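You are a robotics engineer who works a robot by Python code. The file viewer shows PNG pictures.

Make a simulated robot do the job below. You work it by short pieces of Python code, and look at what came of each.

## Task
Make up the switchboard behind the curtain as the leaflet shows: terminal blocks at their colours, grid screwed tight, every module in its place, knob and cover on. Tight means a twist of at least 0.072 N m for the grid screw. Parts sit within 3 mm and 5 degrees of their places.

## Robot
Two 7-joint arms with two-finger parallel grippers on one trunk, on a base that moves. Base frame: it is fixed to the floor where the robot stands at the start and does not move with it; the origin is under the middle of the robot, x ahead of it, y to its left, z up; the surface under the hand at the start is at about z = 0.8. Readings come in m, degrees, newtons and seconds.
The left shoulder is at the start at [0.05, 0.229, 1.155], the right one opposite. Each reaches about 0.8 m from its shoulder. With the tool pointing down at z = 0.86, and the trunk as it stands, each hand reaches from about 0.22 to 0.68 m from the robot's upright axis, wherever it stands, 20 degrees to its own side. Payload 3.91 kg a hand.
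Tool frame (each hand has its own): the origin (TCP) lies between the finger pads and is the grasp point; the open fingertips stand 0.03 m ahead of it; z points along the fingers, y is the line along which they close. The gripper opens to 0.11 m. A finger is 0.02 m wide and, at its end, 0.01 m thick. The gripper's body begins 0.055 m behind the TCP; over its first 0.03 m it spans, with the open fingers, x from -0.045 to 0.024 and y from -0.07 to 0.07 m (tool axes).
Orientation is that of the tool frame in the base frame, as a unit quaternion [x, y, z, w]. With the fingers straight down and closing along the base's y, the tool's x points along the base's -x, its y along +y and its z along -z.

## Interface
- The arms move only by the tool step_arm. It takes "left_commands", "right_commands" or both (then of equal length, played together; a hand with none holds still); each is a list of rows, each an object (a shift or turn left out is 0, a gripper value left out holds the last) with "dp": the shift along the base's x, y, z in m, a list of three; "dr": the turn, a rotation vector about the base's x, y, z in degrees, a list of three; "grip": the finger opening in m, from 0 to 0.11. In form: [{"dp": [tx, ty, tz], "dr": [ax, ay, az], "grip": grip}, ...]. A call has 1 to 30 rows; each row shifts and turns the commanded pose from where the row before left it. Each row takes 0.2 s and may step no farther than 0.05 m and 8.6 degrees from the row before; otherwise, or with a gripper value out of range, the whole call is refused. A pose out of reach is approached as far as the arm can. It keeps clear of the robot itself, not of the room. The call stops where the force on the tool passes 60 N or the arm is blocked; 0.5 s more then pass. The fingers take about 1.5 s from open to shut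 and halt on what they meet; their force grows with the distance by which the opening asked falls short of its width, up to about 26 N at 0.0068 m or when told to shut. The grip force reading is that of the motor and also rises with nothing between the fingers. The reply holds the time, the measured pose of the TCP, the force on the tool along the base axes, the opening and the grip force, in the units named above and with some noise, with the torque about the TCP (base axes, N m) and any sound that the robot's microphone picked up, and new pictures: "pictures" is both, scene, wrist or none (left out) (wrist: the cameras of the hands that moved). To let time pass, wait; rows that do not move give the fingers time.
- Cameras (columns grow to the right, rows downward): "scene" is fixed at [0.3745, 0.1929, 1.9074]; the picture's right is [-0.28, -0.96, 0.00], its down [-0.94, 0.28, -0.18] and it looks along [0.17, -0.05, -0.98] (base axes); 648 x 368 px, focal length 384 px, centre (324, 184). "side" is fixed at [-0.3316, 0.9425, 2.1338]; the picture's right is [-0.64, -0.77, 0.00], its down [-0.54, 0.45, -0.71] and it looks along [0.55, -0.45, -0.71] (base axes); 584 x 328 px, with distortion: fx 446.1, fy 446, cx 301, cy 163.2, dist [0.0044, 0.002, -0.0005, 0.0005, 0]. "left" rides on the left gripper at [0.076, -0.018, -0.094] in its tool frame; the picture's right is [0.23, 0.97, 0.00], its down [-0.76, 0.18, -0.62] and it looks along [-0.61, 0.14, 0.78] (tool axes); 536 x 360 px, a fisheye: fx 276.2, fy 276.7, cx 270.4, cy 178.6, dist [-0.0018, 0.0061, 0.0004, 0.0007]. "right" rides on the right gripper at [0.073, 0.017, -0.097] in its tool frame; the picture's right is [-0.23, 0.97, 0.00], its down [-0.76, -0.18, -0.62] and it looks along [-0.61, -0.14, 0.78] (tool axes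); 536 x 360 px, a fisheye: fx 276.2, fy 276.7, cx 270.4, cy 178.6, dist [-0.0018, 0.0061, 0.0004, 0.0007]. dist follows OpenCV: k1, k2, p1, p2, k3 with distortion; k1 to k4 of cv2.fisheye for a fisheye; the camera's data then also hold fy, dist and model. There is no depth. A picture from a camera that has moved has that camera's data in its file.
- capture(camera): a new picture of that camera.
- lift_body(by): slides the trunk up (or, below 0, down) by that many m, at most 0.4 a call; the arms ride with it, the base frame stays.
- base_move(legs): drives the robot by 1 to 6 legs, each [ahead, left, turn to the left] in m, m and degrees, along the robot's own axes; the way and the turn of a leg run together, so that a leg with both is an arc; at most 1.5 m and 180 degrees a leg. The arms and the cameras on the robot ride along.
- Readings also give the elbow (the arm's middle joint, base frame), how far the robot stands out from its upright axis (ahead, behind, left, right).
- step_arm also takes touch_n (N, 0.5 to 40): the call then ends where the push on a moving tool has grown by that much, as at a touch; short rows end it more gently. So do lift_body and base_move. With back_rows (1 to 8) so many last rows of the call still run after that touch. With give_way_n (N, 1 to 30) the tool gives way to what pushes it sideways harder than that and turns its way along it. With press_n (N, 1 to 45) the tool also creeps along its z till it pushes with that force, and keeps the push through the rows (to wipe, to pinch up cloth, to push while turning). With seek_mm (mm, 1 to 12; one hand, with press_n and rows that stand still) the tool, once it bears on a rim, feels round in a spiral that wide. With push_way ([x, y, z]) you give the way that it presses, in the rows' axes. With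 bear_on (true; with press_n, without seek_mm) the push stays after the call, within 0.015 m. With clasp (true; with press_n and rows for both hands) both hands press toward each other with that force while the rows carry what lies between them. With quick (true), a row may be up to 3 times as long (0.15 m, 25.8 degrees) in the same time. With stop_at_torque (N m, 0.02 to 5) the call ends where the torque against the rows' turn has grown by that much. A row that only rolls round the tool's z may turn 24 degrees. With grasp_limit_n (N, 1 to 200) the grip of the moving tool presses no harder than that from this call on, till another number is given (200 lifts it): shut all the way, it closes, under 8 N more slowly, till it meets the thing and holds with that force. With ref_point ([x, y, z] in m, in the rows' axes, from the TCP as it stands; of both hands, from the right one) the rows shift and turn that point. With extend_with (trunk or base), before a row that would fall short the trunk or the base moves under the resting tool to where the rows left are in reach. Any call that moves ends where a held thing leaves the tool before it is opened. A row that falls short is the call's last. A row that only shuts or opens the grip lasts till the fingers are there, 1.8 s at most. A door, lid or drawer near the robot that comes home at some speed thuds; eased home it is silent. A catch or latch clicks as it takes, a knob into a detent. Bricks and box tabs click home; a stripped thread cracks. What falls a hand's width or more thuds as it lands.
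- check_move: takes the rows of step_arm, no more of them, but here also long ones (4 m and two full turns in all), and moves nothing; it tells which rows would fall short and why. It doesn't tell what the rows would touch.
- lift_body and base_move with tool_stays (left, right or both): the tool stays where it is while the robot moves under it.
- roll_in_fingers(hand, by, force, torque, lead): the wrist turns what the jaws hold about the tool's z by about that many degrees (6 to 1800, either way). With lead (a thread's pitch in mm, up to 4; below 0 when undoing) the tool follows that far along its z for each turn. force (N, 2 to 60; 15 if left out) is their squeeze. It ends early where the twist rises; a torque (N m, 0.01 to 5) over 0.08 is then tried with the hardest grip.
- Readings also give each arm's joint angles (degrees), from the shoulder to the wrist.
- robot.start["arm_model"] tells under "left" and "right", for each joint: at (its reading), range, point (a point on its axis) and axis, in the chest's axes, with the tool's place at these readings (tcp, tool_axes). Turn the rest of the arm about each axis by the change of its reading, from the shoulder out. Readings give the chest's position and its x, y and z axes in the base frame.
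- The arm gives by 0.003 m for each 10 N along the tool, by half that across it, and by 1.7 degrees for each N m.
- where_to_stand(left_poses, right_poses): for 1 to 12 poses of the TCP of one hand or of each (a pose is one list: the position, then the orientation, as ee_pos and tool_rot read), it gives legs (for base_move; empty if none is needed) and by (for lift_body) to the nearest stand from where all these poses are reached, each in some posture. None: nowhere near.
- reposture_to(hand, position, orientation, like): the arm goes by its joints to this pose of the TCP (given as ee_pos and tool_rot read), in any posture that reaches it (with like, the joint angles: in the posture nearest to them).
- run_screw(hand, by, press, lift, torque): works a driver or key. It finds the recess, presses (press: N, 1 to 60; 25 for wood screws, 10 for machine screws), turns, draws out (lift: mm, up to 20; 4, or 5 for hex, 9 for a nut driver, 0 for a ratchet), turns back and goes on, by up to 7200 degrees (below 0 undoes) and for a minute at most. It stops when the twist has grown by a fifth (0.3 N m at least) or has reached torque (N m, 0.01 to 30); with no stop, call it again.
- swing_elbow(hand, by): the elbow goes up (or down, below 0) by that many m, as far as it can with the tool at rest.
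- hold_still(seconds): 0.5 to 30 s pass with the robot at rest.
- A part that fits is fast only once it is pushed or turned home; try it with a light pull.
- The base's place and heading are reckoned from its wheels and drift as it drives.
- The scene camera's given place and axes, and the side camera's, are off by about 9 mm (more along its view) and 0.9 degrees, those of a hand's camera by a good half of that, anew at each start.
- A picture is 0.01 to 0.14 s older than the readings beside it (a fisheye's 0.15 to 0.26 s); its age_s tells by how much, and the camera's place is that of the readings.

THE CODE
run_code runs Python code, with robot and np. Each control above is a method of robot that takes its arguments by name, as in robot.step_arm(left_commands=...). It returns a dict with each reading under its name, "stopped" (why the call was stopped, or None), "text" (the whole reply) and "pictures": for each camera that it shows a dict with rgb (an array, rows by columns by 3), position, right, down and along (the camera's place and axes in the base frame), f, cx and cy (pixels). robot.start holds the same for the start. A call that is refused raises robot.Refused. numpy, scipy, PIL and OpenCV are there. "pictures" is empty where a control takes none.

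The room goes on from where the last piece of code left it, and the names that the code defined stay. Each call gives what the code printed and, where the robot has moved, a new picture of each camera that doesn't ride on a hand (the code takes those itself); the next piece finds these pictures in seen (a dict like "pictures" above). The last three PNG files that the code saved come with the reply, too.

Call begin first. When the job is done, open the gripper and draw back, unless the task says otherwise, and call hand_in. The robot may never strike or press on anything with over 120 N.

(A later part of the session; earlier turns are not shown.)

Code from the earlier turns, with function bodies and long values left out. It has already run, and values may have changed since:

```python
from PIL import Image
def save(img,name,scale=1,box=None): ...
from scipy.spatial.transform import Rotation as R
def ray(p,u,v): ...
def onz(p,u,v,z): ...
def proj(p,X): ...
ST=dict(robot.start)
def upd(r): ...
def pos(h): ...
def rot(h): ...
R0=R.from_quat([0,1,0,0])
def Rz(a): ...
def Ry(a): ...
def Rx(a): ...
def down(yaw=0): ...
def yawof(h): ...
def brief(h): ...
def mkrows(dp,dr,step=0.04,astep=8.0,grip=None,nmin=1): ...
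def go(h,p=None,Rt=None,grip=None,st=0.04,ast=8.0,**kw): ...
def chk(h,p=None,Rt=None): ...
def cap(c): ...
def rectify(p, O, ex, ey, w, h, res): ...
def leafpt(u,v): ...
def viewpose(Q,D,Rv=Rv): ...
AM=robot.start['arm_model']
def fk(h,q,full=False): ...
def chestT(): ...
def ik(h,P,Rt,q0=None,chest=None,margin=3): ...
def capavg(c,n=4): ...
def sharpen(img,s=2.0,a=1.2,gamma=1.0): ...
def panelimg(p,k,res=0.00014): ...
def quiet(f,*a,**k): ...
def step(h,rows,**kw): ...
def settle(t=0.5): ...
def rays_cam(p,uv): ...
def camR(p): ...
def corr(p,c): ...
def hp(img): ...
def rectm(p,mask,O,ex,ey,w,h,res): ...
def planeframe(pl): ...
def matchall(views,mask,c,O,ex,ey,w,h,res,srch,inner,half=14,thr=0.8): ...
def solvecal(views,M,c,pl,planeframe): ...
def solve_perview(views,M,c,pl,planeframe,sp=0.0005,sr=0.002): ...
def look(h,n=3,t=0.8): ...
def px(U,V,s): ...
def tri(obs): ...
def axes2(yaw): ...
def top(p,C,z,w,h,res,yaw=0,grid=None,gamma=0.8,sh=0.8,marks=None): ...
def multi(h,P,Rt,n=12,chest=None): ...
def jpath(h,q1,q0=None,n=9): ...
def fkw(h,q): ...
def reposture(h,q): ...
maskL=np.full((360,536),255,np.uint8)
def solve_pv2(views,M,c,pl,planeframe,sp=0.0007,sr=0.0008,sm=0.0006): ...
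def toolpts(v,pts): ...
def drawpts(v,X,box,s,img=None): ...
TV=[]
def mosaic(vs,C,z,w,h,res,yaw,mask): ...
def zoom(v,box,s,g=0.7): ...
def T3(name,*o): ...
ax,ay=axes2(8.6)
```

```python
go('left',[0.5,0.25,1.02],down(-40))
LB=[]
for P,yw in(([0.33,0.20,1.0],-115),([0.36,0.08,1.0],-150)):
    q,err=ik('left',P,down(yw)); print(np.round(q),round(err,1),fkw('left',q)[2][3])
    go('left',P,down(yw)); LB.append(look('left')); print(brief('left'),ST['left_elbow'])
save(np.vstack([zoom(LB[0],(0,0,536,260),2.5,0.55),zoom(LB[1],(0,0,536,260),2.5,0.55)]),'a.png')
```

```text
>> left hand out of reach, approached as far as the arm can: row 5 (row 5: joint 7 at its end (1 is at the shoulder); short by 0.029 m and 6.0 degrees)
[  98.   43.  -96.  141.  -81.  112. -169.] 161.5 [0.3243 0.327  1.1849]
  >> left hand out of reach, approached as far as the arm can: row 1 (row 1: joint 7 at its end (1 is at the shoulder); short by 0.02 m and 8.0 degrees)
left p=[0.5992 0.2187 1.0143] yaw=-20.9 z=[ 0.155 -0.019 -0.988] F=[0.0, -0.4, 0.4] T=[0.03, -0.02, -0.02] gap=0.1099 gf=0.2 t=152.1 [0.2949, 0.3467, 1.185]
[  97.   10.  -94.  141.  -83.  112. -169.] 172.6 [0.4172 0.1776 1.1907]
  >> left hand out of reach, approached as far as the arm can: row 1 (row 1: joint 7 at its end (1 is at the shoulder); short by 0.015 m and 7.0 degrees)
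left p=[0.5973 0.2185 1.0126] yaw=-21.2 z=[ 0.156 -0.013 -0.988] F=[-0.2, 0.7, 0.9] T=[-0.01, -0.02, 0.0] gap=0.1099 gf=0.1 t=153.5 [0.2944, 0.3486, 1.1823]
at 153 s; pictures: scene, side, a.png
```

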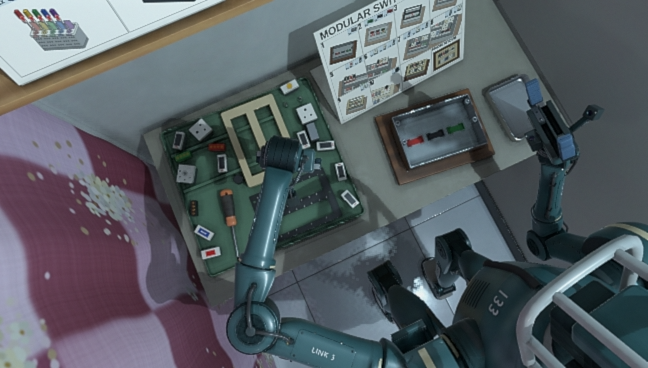

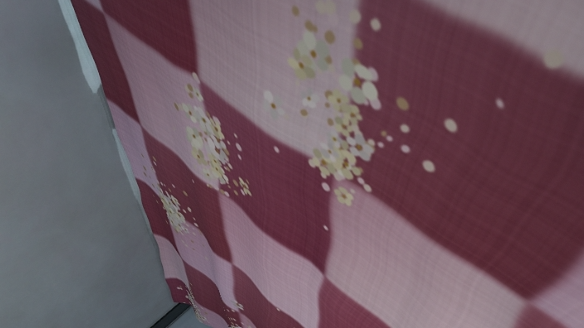

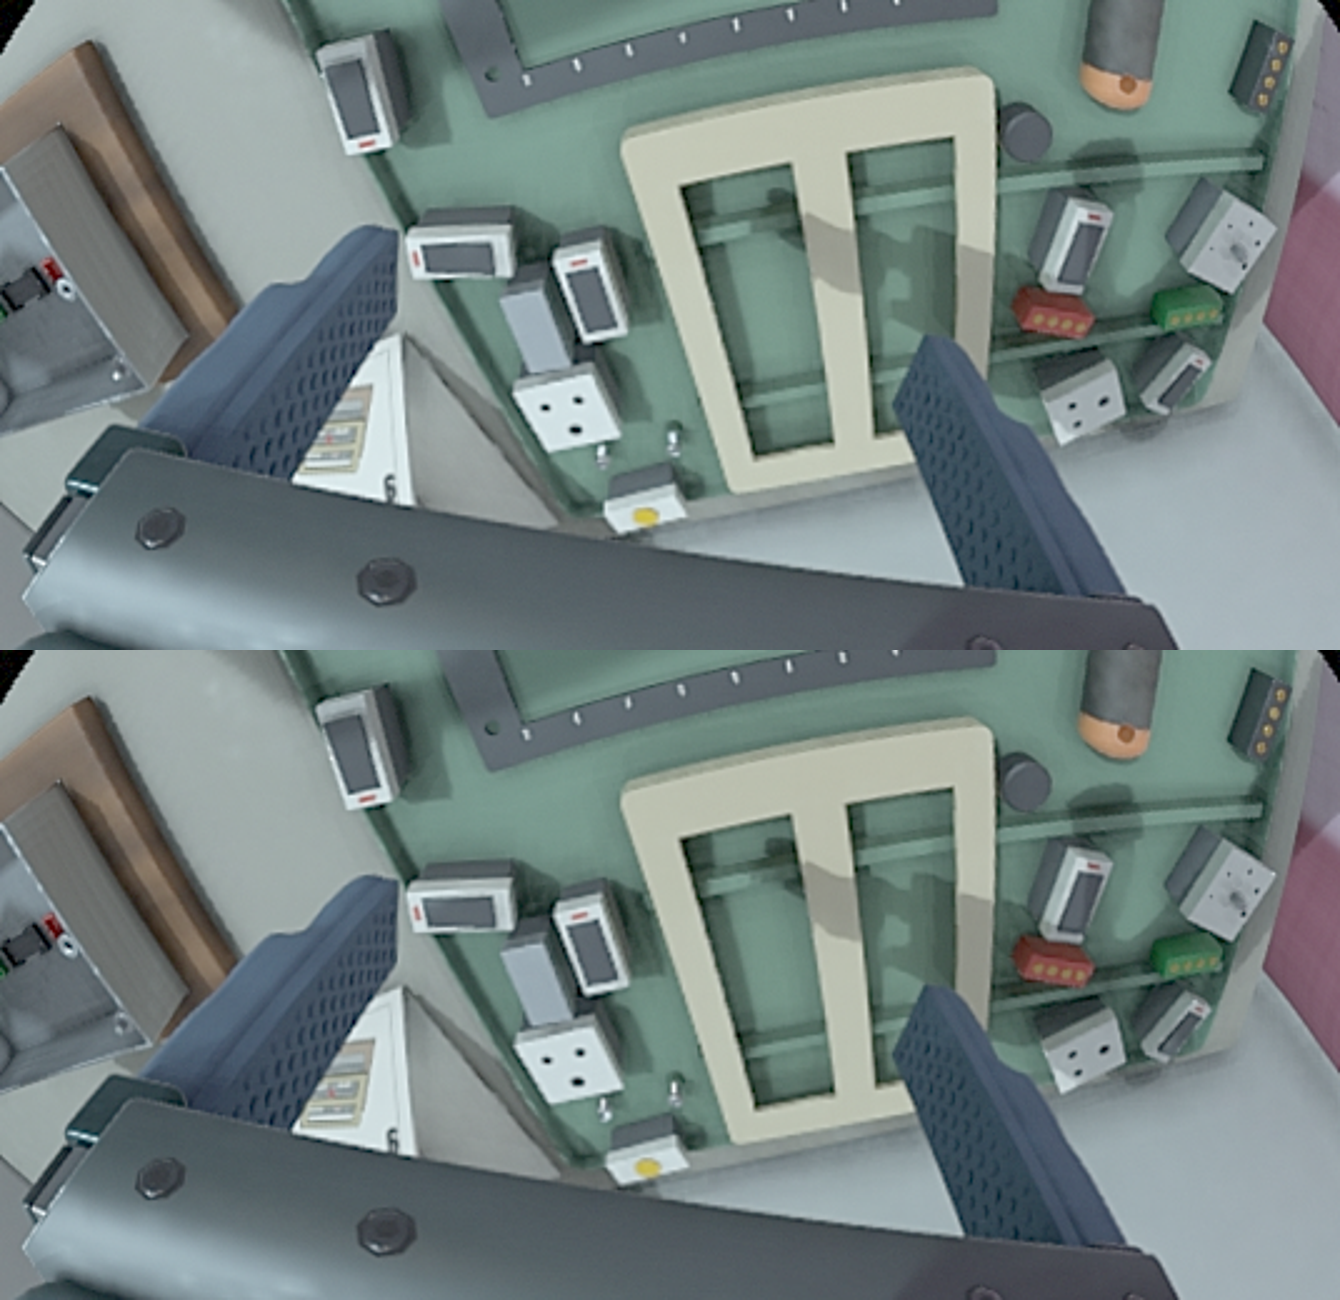

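```python
class Fail(Exception): pass
def step(h,rows,allow=False,**kw):
    r=upd(robot.step_arm(**{h+'_commands':rows},**kw))
    extra=[l for l in r['text'].split('\n') if l.split(':')[0] not in robot.start and 'allow a turn' not in l and l.strip()]
    for l in extra: print('  >>',l)
    r['extra']=extra
    if not allow and (r['stopped'] or any('out of reach' in l for l in extra)): print(brief(h)); raise Fail(str(r['stopped']))
    return r
def ikfast(h,P,Rm,q,chest=None,it=12):
    c,Rc=chestT() if chest is None else chest
    Pl=Rc.T@(np.array(P)-c); Rl_=Rc.T@Rm; q=np.array(q,float); rg=np.array(AM[h]['range']); lo=rg[:,0]+2; hi=rg[:,1]-2
    for i in range(it):
        p,Rt,pts,axs=fk(h,q,True); e_=np.r_[Pl-p,0.2*R.from_matrix(Rl_@Rt.T).as_rotvec()]
        if np.linalg.norm(e_)<2e-4: break
        J=np.vstack([np.cross(axs,p-pts).T,0.2*axs.T]); w=np.ones(7)
        for k in range(2):
            dq=np.degrees((J*w).T@np.linalg.solve((J*w)@(J*w).T+1e-4*np.eye(6),e_))*w
            bad=((q+dq<lo)&(q<=lo+1e-6))|((q+dq>hi)&(q>=hi-1e-6))
            if not bad.any(): break
            w[bad]=0
        q=np.clip(q+dq*min(1,20/max(1e-9,np.abs(dq).max())),lo,hi)
    return q,np.linalg.norm(e_)*1000,c+Rc@pts[3]
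def trypath(h,P1,dr,P0=None,Rr0=None,q=None,chest=None):
    P0=pos(h) if P0 is None else P0; Rr0=rot(h) if Rr0 is None else Rr0; q=ST[h+'_joint angles'] if q is None else q
    n=int(max(2,np.linalg.norm(P1-P0)/0.05,np.degrees(np.linalg.norm(dr))/20))+1; worst=0; els=[]
    for t in np.linspace(0,1,n+1)[1:]:
        q,err,el=ikfast(h,P0+(P1-P0)*t,(R.from_rotvec(dr*t)*Rr0).as_matrix(),q,chest); worst=max(worst,err); els.append(el)
        if err>8: break
    return worst,q,np.array(els)
def mv(h,P=None,Rt=None,grip=None,st=0.04,ast=8.0,force=False,**kw):
    P=pos(h) if P is None else np.array(P,float)
    if Rt is None: Rt=rot(h)
    elif not isinstance(Rt,R): Rt=down(Rt)
    dr=(Rt*rot(h).inv()).as_rotvec(); a=np.linalg.norm(dr)
    w,q,els=trypath(h,P,dr)
    if w>2 and a>0.3 and abs(dr[2])/a>0.9:
        dr2=dr*(a-2*np.pi)/a; w2,q2,els2=trypath(h,P,dr2)
        if w2<w: w,q,els,dr=w2,q2,els2,dr2
    if w>2 and not force: raise Fail(f'no path by own IK: err {w:.1f} q {np.round(q)}')
    rows=mkrows(P-pos(h),np.degrees(dr),st,ast,grip); r=None
    while rows:
        r=step(h,rows[:30],**kw); rows=rows[30:]
        if r['stopped']: break
    return r
mv('left',[0.55,0.2,1.02],60)
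LB=[]
for P,yw in(([0.40,0.22,1.0],215),([0.42,0.08,1.0],190)):
    mv('left',P,yw); LB.append(look('left')); print(brief('left'),ST['left_elbow'],ST['left_joint angles'])
save(np.vstack([zoom(LB[0],(0,0,536,260),2.5,0.55),zoom(LB[1],(0,0,536,260),2.5,0.55)]),'a.png')
```

```text
left p=[0.3989 0.2193 1.0006] yaw=-145.6 z=[ 0.003 -0.001 -1.   ] F=[0.2, 0.2, -0.9] T=[0.01, 0.0, 0.04] gap=0.1099 gf=0.1 t=161.2 [0.161, 0.4008, 1.1709] [101.9, 77.1, -95.7, 127.1, -84.4, 93.0, 75.7]
left p=[0.4208 0.0796 0.998 ] yaw=-169.6 z=[ 0.    -0.002 -1.   ] F=[0.2, 0.6, 0.0] T=[0.01, 0.03, 0.03] gap=0.1099 gf=0.1 t=163.3 [0.2921, 0.3512, 1.1937] [101.3, 50.7, -95.2, 128.0, -82.1, 88.5, 78.5]
at 163 s; pictures: scene, side, a.png
```

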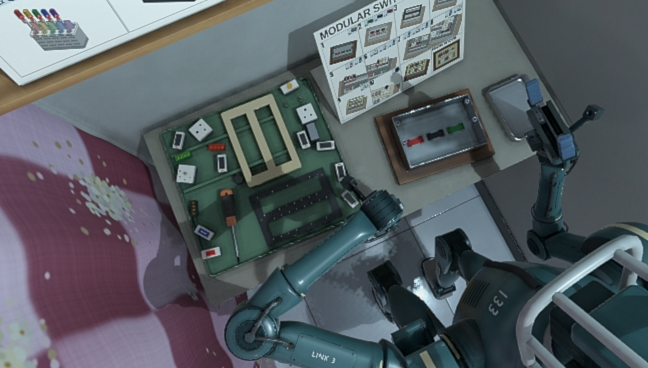

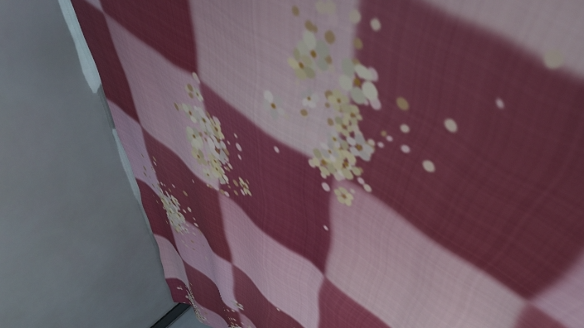

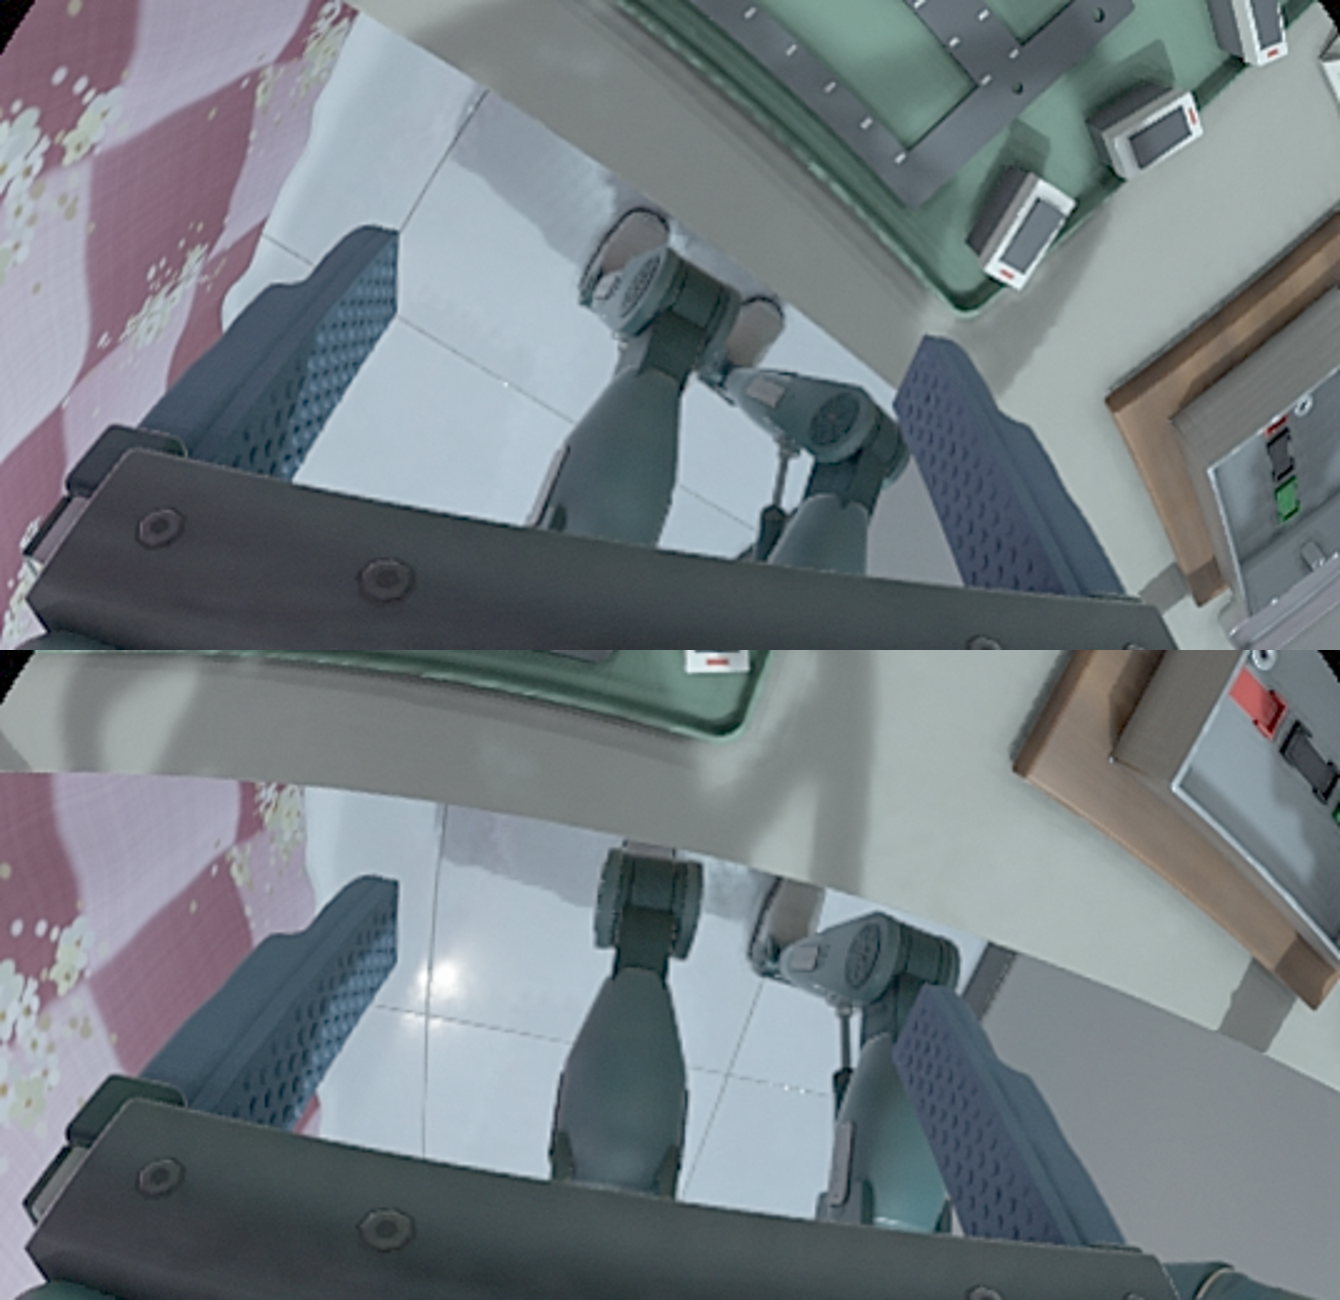

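```python
def T2(name,a,b):
    X,e_=tri([(LB[0],px(*a,2.5)),(LB[1],px(b[0],b[1]-650,2.5))]); c,Rc=chestT(); print(name,X,e_,'robot',Rc.T@(X-c))
T2('Rknee side',(828,424),(863,961)); T2('Lknee side',(640,284),(603,900)); T2('Lthigh plate',(552,490),(557,1115)); T2('Lknee front',(700,275),(648,850)); T2('Lthigh tip',(660,372),(640,968))
for k,U,V in((0,500,98),(0,880,378),(1,20,122),(1,600,185),(1,1300,425)):
    X=onz(LB[k],*px(U,V,2.5),0.8); print(X,X@ax,X@ay)
c,Rc=chestT(); print(c@ax,c@ay)
for P in ([0.9,0.2,0.85],[0.95,0.2,0.85],[1.0,0.2,0.85]):
    print(P,robot.where_to_stand(left_poses=[P+list(down(90).as_quat())])['text'].replace('\n',' '))
```

```text
Rknee side [ 0.2569 -0.2151  0.4447] [1.22 1.22] robot [ 0.1382 -0.0974 -0.71  ]
Lknee side [0.2169 0.0654 0.4489] [2.86 2.86] robot [ 0.1412  0.186  -0.7058]
Lthigh plate [0.1084 0.0492 0.6613] [1.5 1.5] robot [ 0.0315  0.1864 -0.4934]
Lknee front [0.2853 0.0452 0.4821] [4.81 4.81] robot [ 0.2057  0.1556 -0.6726]
Lthigh tip [0.2018 0.0162 0.5407] [0.24 0.24] robot [ 0.1188  0.1396 -0.614 ]
[0.3628 0.2798 0.8   ] 0.40058529214526967 0.22238426320664006
[0.3982 0.0521 0.8   ] 0.40150250457398945 -0.00806396531006026
[0.3372 0.4353 0.8   ] 0.39848483389525113 0.37997076439819005
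[0.3882 0.0979 0.8   ] 0.3985003828266826 0.0387275100618759
[ 0.4658 -0.4091  0.8   ] 0.39939159710966493 -0.4741865841424936
0.08340875718702852 -0.15400412080368278
[0.9, 0.2, 0.85] legs: None by: None
[0.95, 0.2, 0.85] legs: None by: None
[1.0, 0.2, 0.85] legs: None by: None
at 163 s; pictures: scene, side
```

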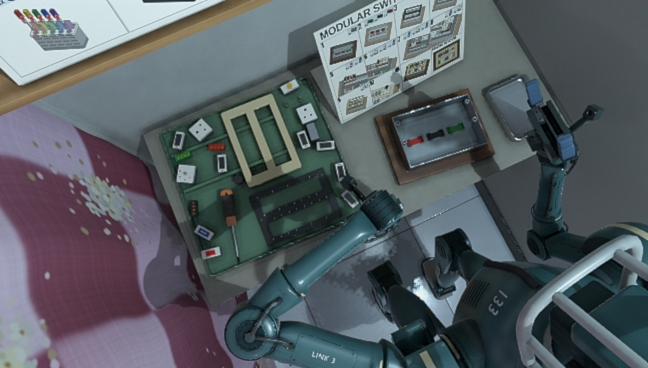

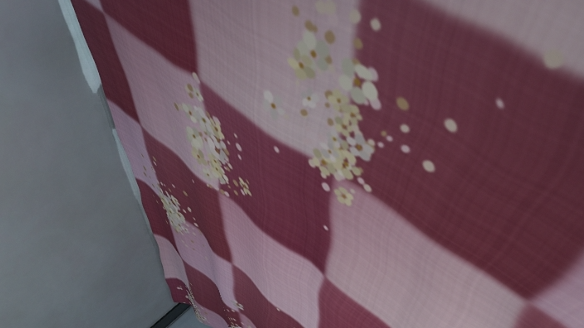

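```python
BY=8.6; bx,by_=axes2(BY)
def W(u,v,z=0): return u*bx+v*by_+np.array([0,0,z])
def UV(X): X=np.asarray(X,float); return np.array([X@bx,X@by_,X[2]])
def chest_at(u,v,hd,z=1.155): return W(u,v,z),Rz(BY+hd).as_matrix()
tg=dict(sw1=(0.86,0.385),sock1=(0.865,0.31),yellow=(0.876,0.033),green=(0.81,0.385),reg=(0.76,0.40),black=(0.665,0.42),blue=(0.59,0.425),ind=(0.53,0.42),sw6=(0.50,-0.01),boxFR=(0.6,-0.36),scrR=(0.56,-0.385),boxNL=(0.545,-0.2),grid=(0.555,0.16))
for stand in ((0.115,0.06,-60),(0.125,0.07,-65)):
    ch=chest_at(*stand); print(stand)
    for k,(u,v) in tg.items():
        o=[]
        for z in (0.85,0.96):
            q,err,el=ikfast('left',W(0.7,0.1,0.95),down(90).as_matrix(),[70,70,-60,90,-90,90,0],ch,40)
            w,q,els=trypath('left',W(u,v,z),np.zeros(3),W(0.7,0.1,0.95),down(90),q,ch); o.append(f'{w:.1f} {np.round(q)} el {np.round(UV(els[-1]),2)}')
        print(' ',k,*o)
```

```text
(0.115, 0.06, -60)
  sw1 0.1 [  70.   98. -121.   37.  -45.   65. -111.] el [0.59 0.31 1.15] 0.1 [  63.  108.  -86.   44.  -68.   81. -104.] el [0.57 0.34 1.19]
  sock1 0.1 [  61.   99. -101.   51.  -58.   63.  -95.] el [0.59 0.31 1.17] 0.2 [ 59. 107. -79.  57. -72.  80. -90.] el [0.57 0.34 1.2 ]
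  yellow 0.2 [ 57.  75. -68.  56. -91.  77. -59.] el [0.64 0.2  1.11] 0.1 [ 63.  78. -55.  61. -99.  95. -58.] el [0.64 0.21 1.13]
  green 0.1 [  70.  112. -112.   60.  -60.   60. -100.] el [0.55 0.36 1.18] 0.1 [ 64. 120. -89.  65. -69.  76. -96.] el [0.52 0.38 1.22]
  reg 0.1 [  70.  122. -112.   73.  -65.   57.  -97.] el [0.5  0.39 1.2 ] 0.0 [ 66. 130. -92.  78. -70.  73. -94.] el [0.47 0.4  1.23]
  black 0.0 [  70.  138. -115.   92.  -73.   51.  -94.] el [0.43 0.42 1.22] 0.1 [  46.  145. -101.   97.  -51.   53. -104.] el [0.42 0.38 1.32]
  blue 0.1 [  59.  145. -122.  105.  -68.   38.  -97.] el [0.4  0.41 1.27] 3.1 [  -0.  140. -114.  109.   27.   37. -170.] el [0.52 0.24 1.38]
  ind 0.0 [  47.  145. -129.  114.  -58.   22. -105.] el [0.41 0.39 1.31] 24.7 [ -18.  145.  -94.  124.   42.   32. -170.] el [0.55 0.16 1.38]
  sw6 0.1 [  48.   85.  -77.  141. -115.   75.   20.] el [0.62 0.25 1.13] 15.9 [ 55.  87. -56. 142. -89.  92.  16.] el [0.62 0.26 1.15]
  boxFR 0.2 [  69.   22.  -69.   51. -113.   88.  -12.] el [ 0.56 -0.06  1.06] 0.1 [  78.   23.  -64.   56. -111.  101.  -10.] el [ 0.57 -0.06  1.1 ]
  scrR 0.1 [  70.   16.  -70.   48. -114.   88.   -9.] el [ 0.54 -0.09  1.06] 0.1 [  79.   18.  -66.   54. -111.  100.   -6.] el [ 0.55 -0.09  1.1 ]
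  boxNL 0.0 [  57.   51.  -69.  104. -111.   90.   11.] el [0.63 0.09 1.05] 0.0 [  66.   51.  -60.  108. -101.  105.   13.] el [0.63 0.08 1.08]
  grid 0.1 [  50.  123.  -99.  140. -112.   47.  -15.] el [0.51 0.37 1.25] 13.0 [ 60. 138. -79. 142. -81.  67. -35.] el [0.44 0.4  1.27]
(0.125, 0.07, -65)
  sw1 0.1 [  81.  109. -124.   43.  -55.   65. -108.] el [0.59 0.32 1.16] 0.1 [  68.  116.  -93.   49.  -67.   79. -103.] el [0.57 0.34 1.2 ]
  sock1 0.1 [  69.  107. -111.   56.  -59.   61.  -94.] el [0.6  0.31 1.17] 0.1 [ 63. 116. -87.  61. -69.  77. -90.] el [0.57 0.34 1.21]
  yellow 0.1 [ 55.  84. -74.  63. -84.  72. -56.] el [0.65 0.21 1.13] 0.1 [ 58.  88. -58.  67. -91.  90. -55.] el [0.65 0.23 1.15]
  green 0.1 [  76.  120. -116.   64.  -64.   60.  -99.] el [0.55 0.36 1.18] 0.1 [ 68. 128. -94.  68. -69.  75. -96.] el [0.52 0.38 1.22]
  reg 0.1 [  75.  130. -116.   76.  -68.   57.  -96.] el [0.5  0.39 1.2 ] 0.0 [ 69. 138. -96.  80. -70.  73. -95.] el [0.47 0.4  1.23]
  black 0.0 [  71.  145. -119.   94.  -73.   50.  -95.] el [0.43 0.41 1.23] 0.9 [  30.  145. -112.   98.  -24.   42. -124.] el [0.47 0.32 1.36]
  blue 0.1 [  51.  145. -129.  105.  -53.   28. -109.] el [0.44 0.38 1.3 ] 26.4 [ -22.  145.  -95.  121.   48.   35. -170.] el [0.58 0.09 1.36]
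  ind 0.1 [  43.  145. -137.  114.  -36.   16. -126.] el [0.45 0.36 1.32] 28.1 [  -2.  145.  -92.  125.    3.   21. -128.] el [0.52 0.23 1.4 ]
  sw6 6.7 [  48.   89.  -79.  142. -115.   72.   24.] el [0.64 0.23 1.14] 14.8 [ 54. 106. -60. 142. -86.  80.   5.] el [0.61 0.29 1.2 ]
  boxFR 0.1 [  67.   29.  -68.   58. -112.   89.   -8.] el [ 0.59 -0.06  1.05] 0.1 [  75.   30.  -62.   63. -111.  102.   -6.] el [ 0.6  -0.06  1.09]
  scrR 0.1 [  68.   23.  -69.   55. -113.   89.   -4.] el [ 0.56 -0.08  1.05] 0.1 [  77.   24.  -63.   61. -111.  102.   -2.] el [ 0.57 -0.09  1.1 ]
  boxNL 0.0 [  56.   57.  -69.  108. -110.   88.   15.] el [0.65 0.08 1.06] 0.1 [  63.   56.  -57.  112. -100.  104.   17.] el [0.65 0.07 1.08]
  grid 1.2 [  53.  129. -106.  142. -115.   44.  -14.] el [0.52 0.36 1.26] 22.9 [ 68. 145. -86. 142. -81.  72. -38.] el [0.44 0.41 1.25]
at 163 s; pictures: none, as the robot has not moved
```

```python
def stand():
    x,y,hd=ST['robot x, y, heading']; u=UV([x,y,0]); return np.array([u[0],u[1],hd-BY])
def base_to(u,v,hd=None):
    x,y,h0=ST['robot x, y, heading']; d=Rz(-h0).apply(W(u,v)-[x,y,0]); legs=[]
    if np.linalg.norm(d)>0.004: legs.append([float(d[0]),float(d[1]),0.0])
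    if hd is not None and abs(hd+BY-h0)>0.5: legs.append([0.0,0.0,float(hd+BY-h0)])
    if not legs: return
    r=upd(robot.base_move(legs=legs))
    extra=[l for l in r['text'].split('\n') if l.split(':')[0] not in robot.start and l.strip()]
    print('stand',stand(),r['stopped'],extra,ST['stands out'])
    if r['stopped']: raise Fail(r['stopped'])
mv('left',[0.52,0.10,1.08],120); print(ST['left_elbow'],ST['stands out'])
base_to(0.06,-0.08,-30)
base_to(0.06,0.05,-60)
print(UV(pos('left')),UV(ST['left_elbow']),UV(pos('right')))
```

```text
[0.3246, 0.322, 1.2163] [0.516, 0.295, 0.484, 0.309]
stand [  0.0596  -0.0796 -29.2   ] None [] [0.516, 0.295, 0.484, 0.309]
stand [  0.0566   0.0512 -60.3   ] None [] [0.516, 0.295, 0.484, 0.309]
[ 0.4314 -0.249   1.0808] [0.5656 0.0151 1.2174] [ 0.0953 -0.3517  1.2271]
at 172 s; pictures: scene, side
```

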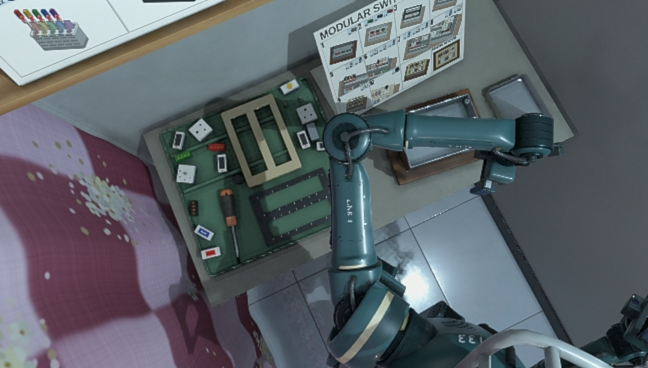

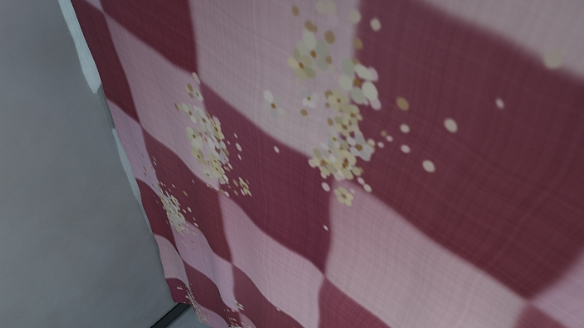

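```python
mv('left',W(0.40,-0.17,1.0),BY+90); v=look('left'); print(brief('left'),ST['left_joint angles'])
save(zoom(v,(0,0,536,260),2.5,0.55),'a.png')
c,Rc=chestT()
for n,P in dict(knee=[0.14,0.187,-0.706],kneef=[0.2,0.187,-0.69],thigh=[0.0315,0.186,-0.49]).items(): print(n,UV(c+Rc@P),proj(v,c+Rc@P)*2.5)
print([proj(v,W(0.40,vv,0.8))*2.5 for vv in(-0.2,-0.1,0)])
```

```text
left p=[ 0.421  -0.1069  0.9985] yaw=98.0 z=[ 0.003 -0.003 -1.   ] F=[-0.6, -0.2, 0.1] T=[-0.02, 0.01, 0.03] gap=0.1099 gf=0.0 t=173.9 [98.6, 53.5, -92.5, 125.3, -83.4, 90.6, 41.4]
knee [0.2907 0.024  0.4484] [732.7802 263.8061]
kneef [ 0.3205 -0.0281  0.4644] [717.4265 215.8519]
thigh [0.2358 0.1176 0.6644] [786.3794 482.726 ]
[array([678.5084,  66.0554]), array([632.4991, 276.6076]), array([599.852 , 442.4403])]
at 174 s; pictures: scene, side, a.png
```

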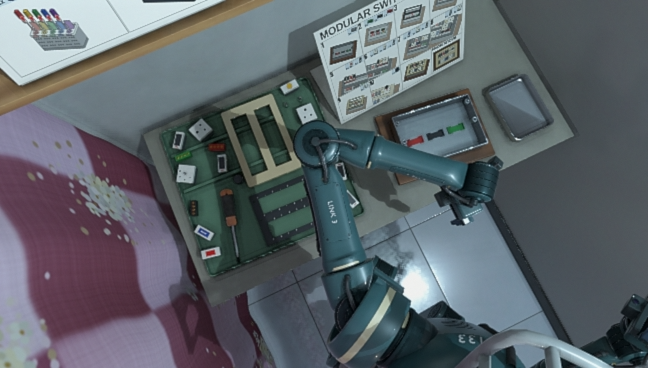

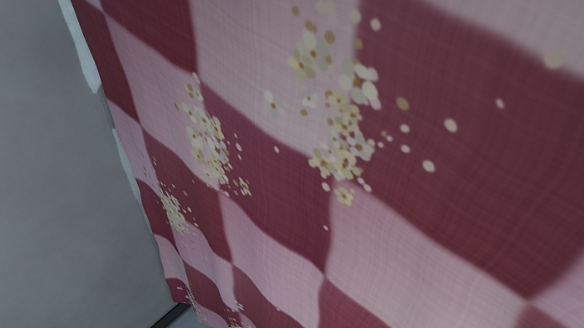

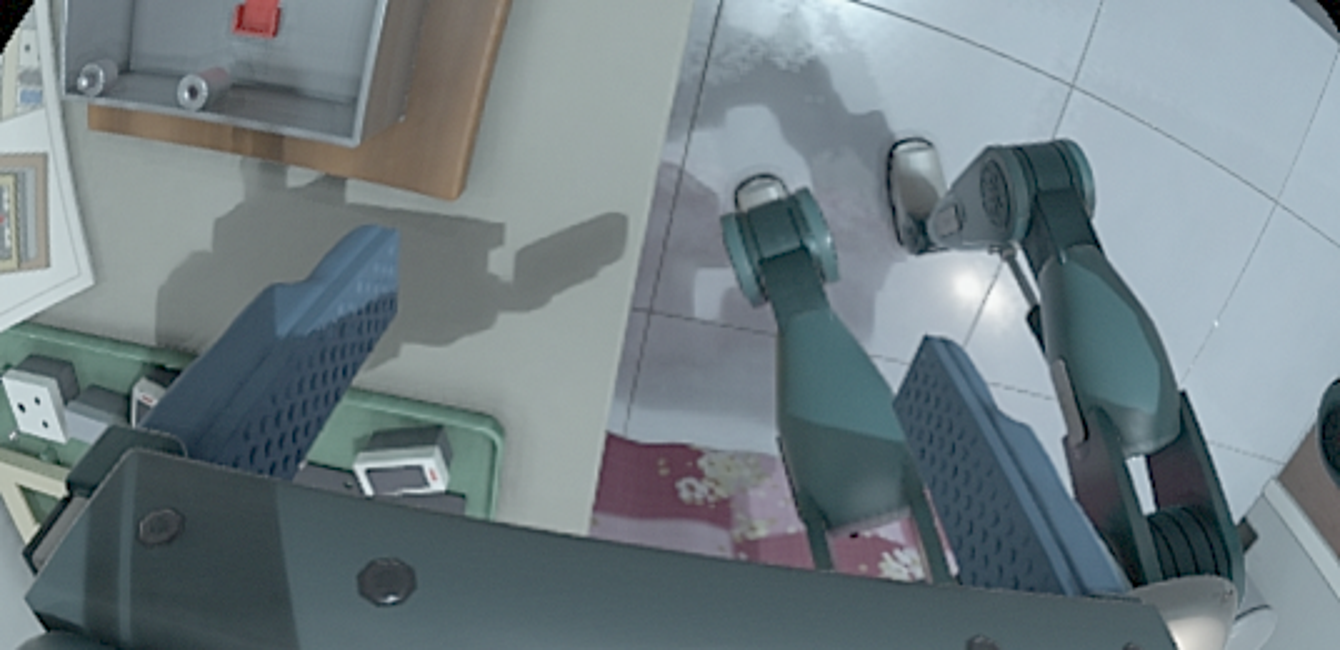

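```python
base_to(0.113,0.06)
mv('left',W(0.62,-0.05,1.0),BY+90)
mv('left',W(0.74,0.2,0.97),BY+60); print(ST['left_joint angles'],UV(ST['left_elbow']))
mv('left',W(0.80,0.33,0.93),BY+10); print(ST['left_joint angles'],UV(ST['left_elbow']))
v1=look('left'); save(zoom(v1,(0,0,536,230),3),'a.png')
```

```text
stand [  0.1156   0.0667 -60.3   ] None [] [0.459, 0.295, 0.528, 0.307]
[98.2, 120.4, -92.7, 103.5, -92.8, 95.5, -76.7] [0.5066 0.3897 1.1351]
[97.6, 121.0, -97.9, 76.0, -93.5, 87.7, -154.9] [0.5075 0.3922 1.1303]
at 181 s; pictures: scene, side, a.png
```

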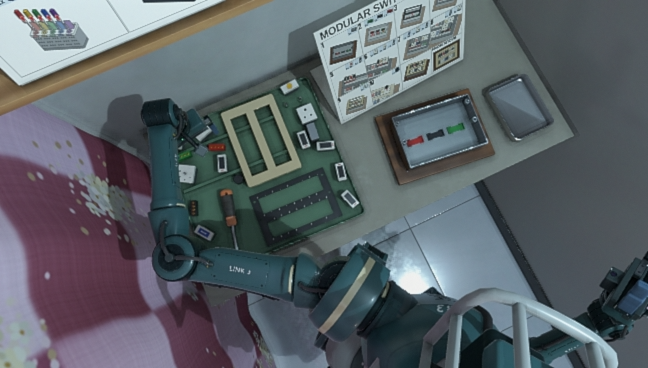

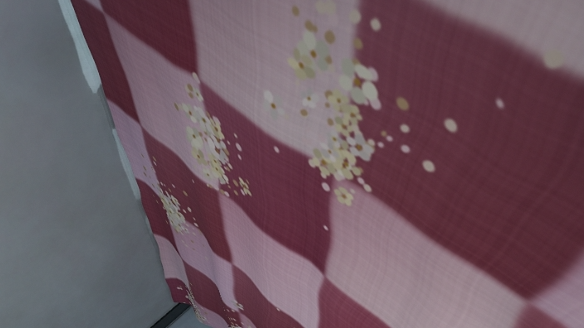

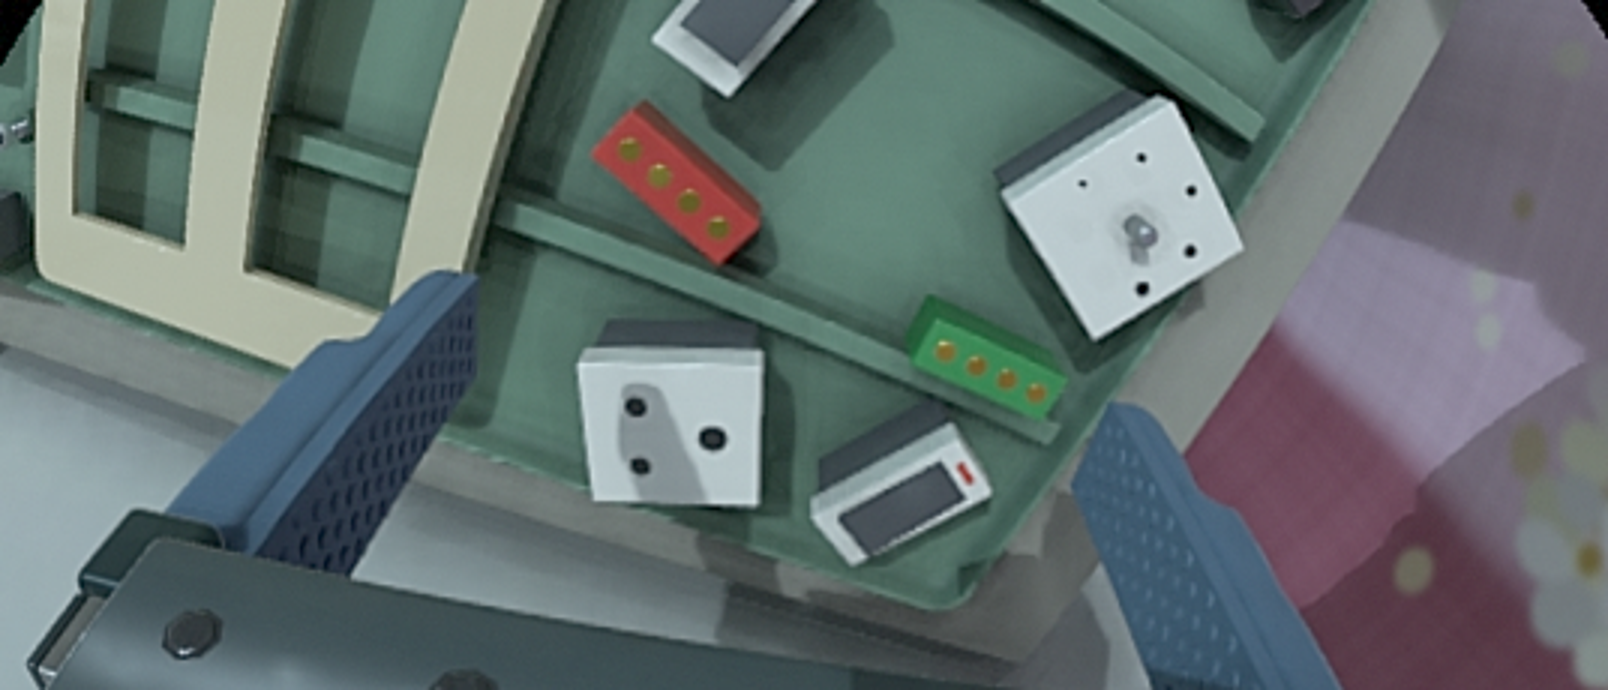

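```python
mv('left',W(0.81,0.35,0.92),BY+90); v2=look('left'); print(ST['left_joint angles'],UV(ST['left_elbow']))
mv('left',W(0.785,0.33,0.92),BY+150); v3=look('left'); print(ST['left_joint angles'],UV(ST['left_elbow']))
save(np.vstack([zoom(v2,(60,0,476,200),4),zoom(v3,(60,0,476,200),4)]),'a.png')
save(zoom(v1,(130,0,450,200),4),'b.png')
```

```text
[100.1, 119.8, -100.4, 70.2, -94.2, 86.7, -78.8] [0.5129 0.3891 1.1264]
[100.3, 124.4, -99.7, 80.8, -95.6, 87.8, -13.1] [0.4915 0.3998 1.1233]
at 188 s; pictures: scene, side, a.png, b.png
```

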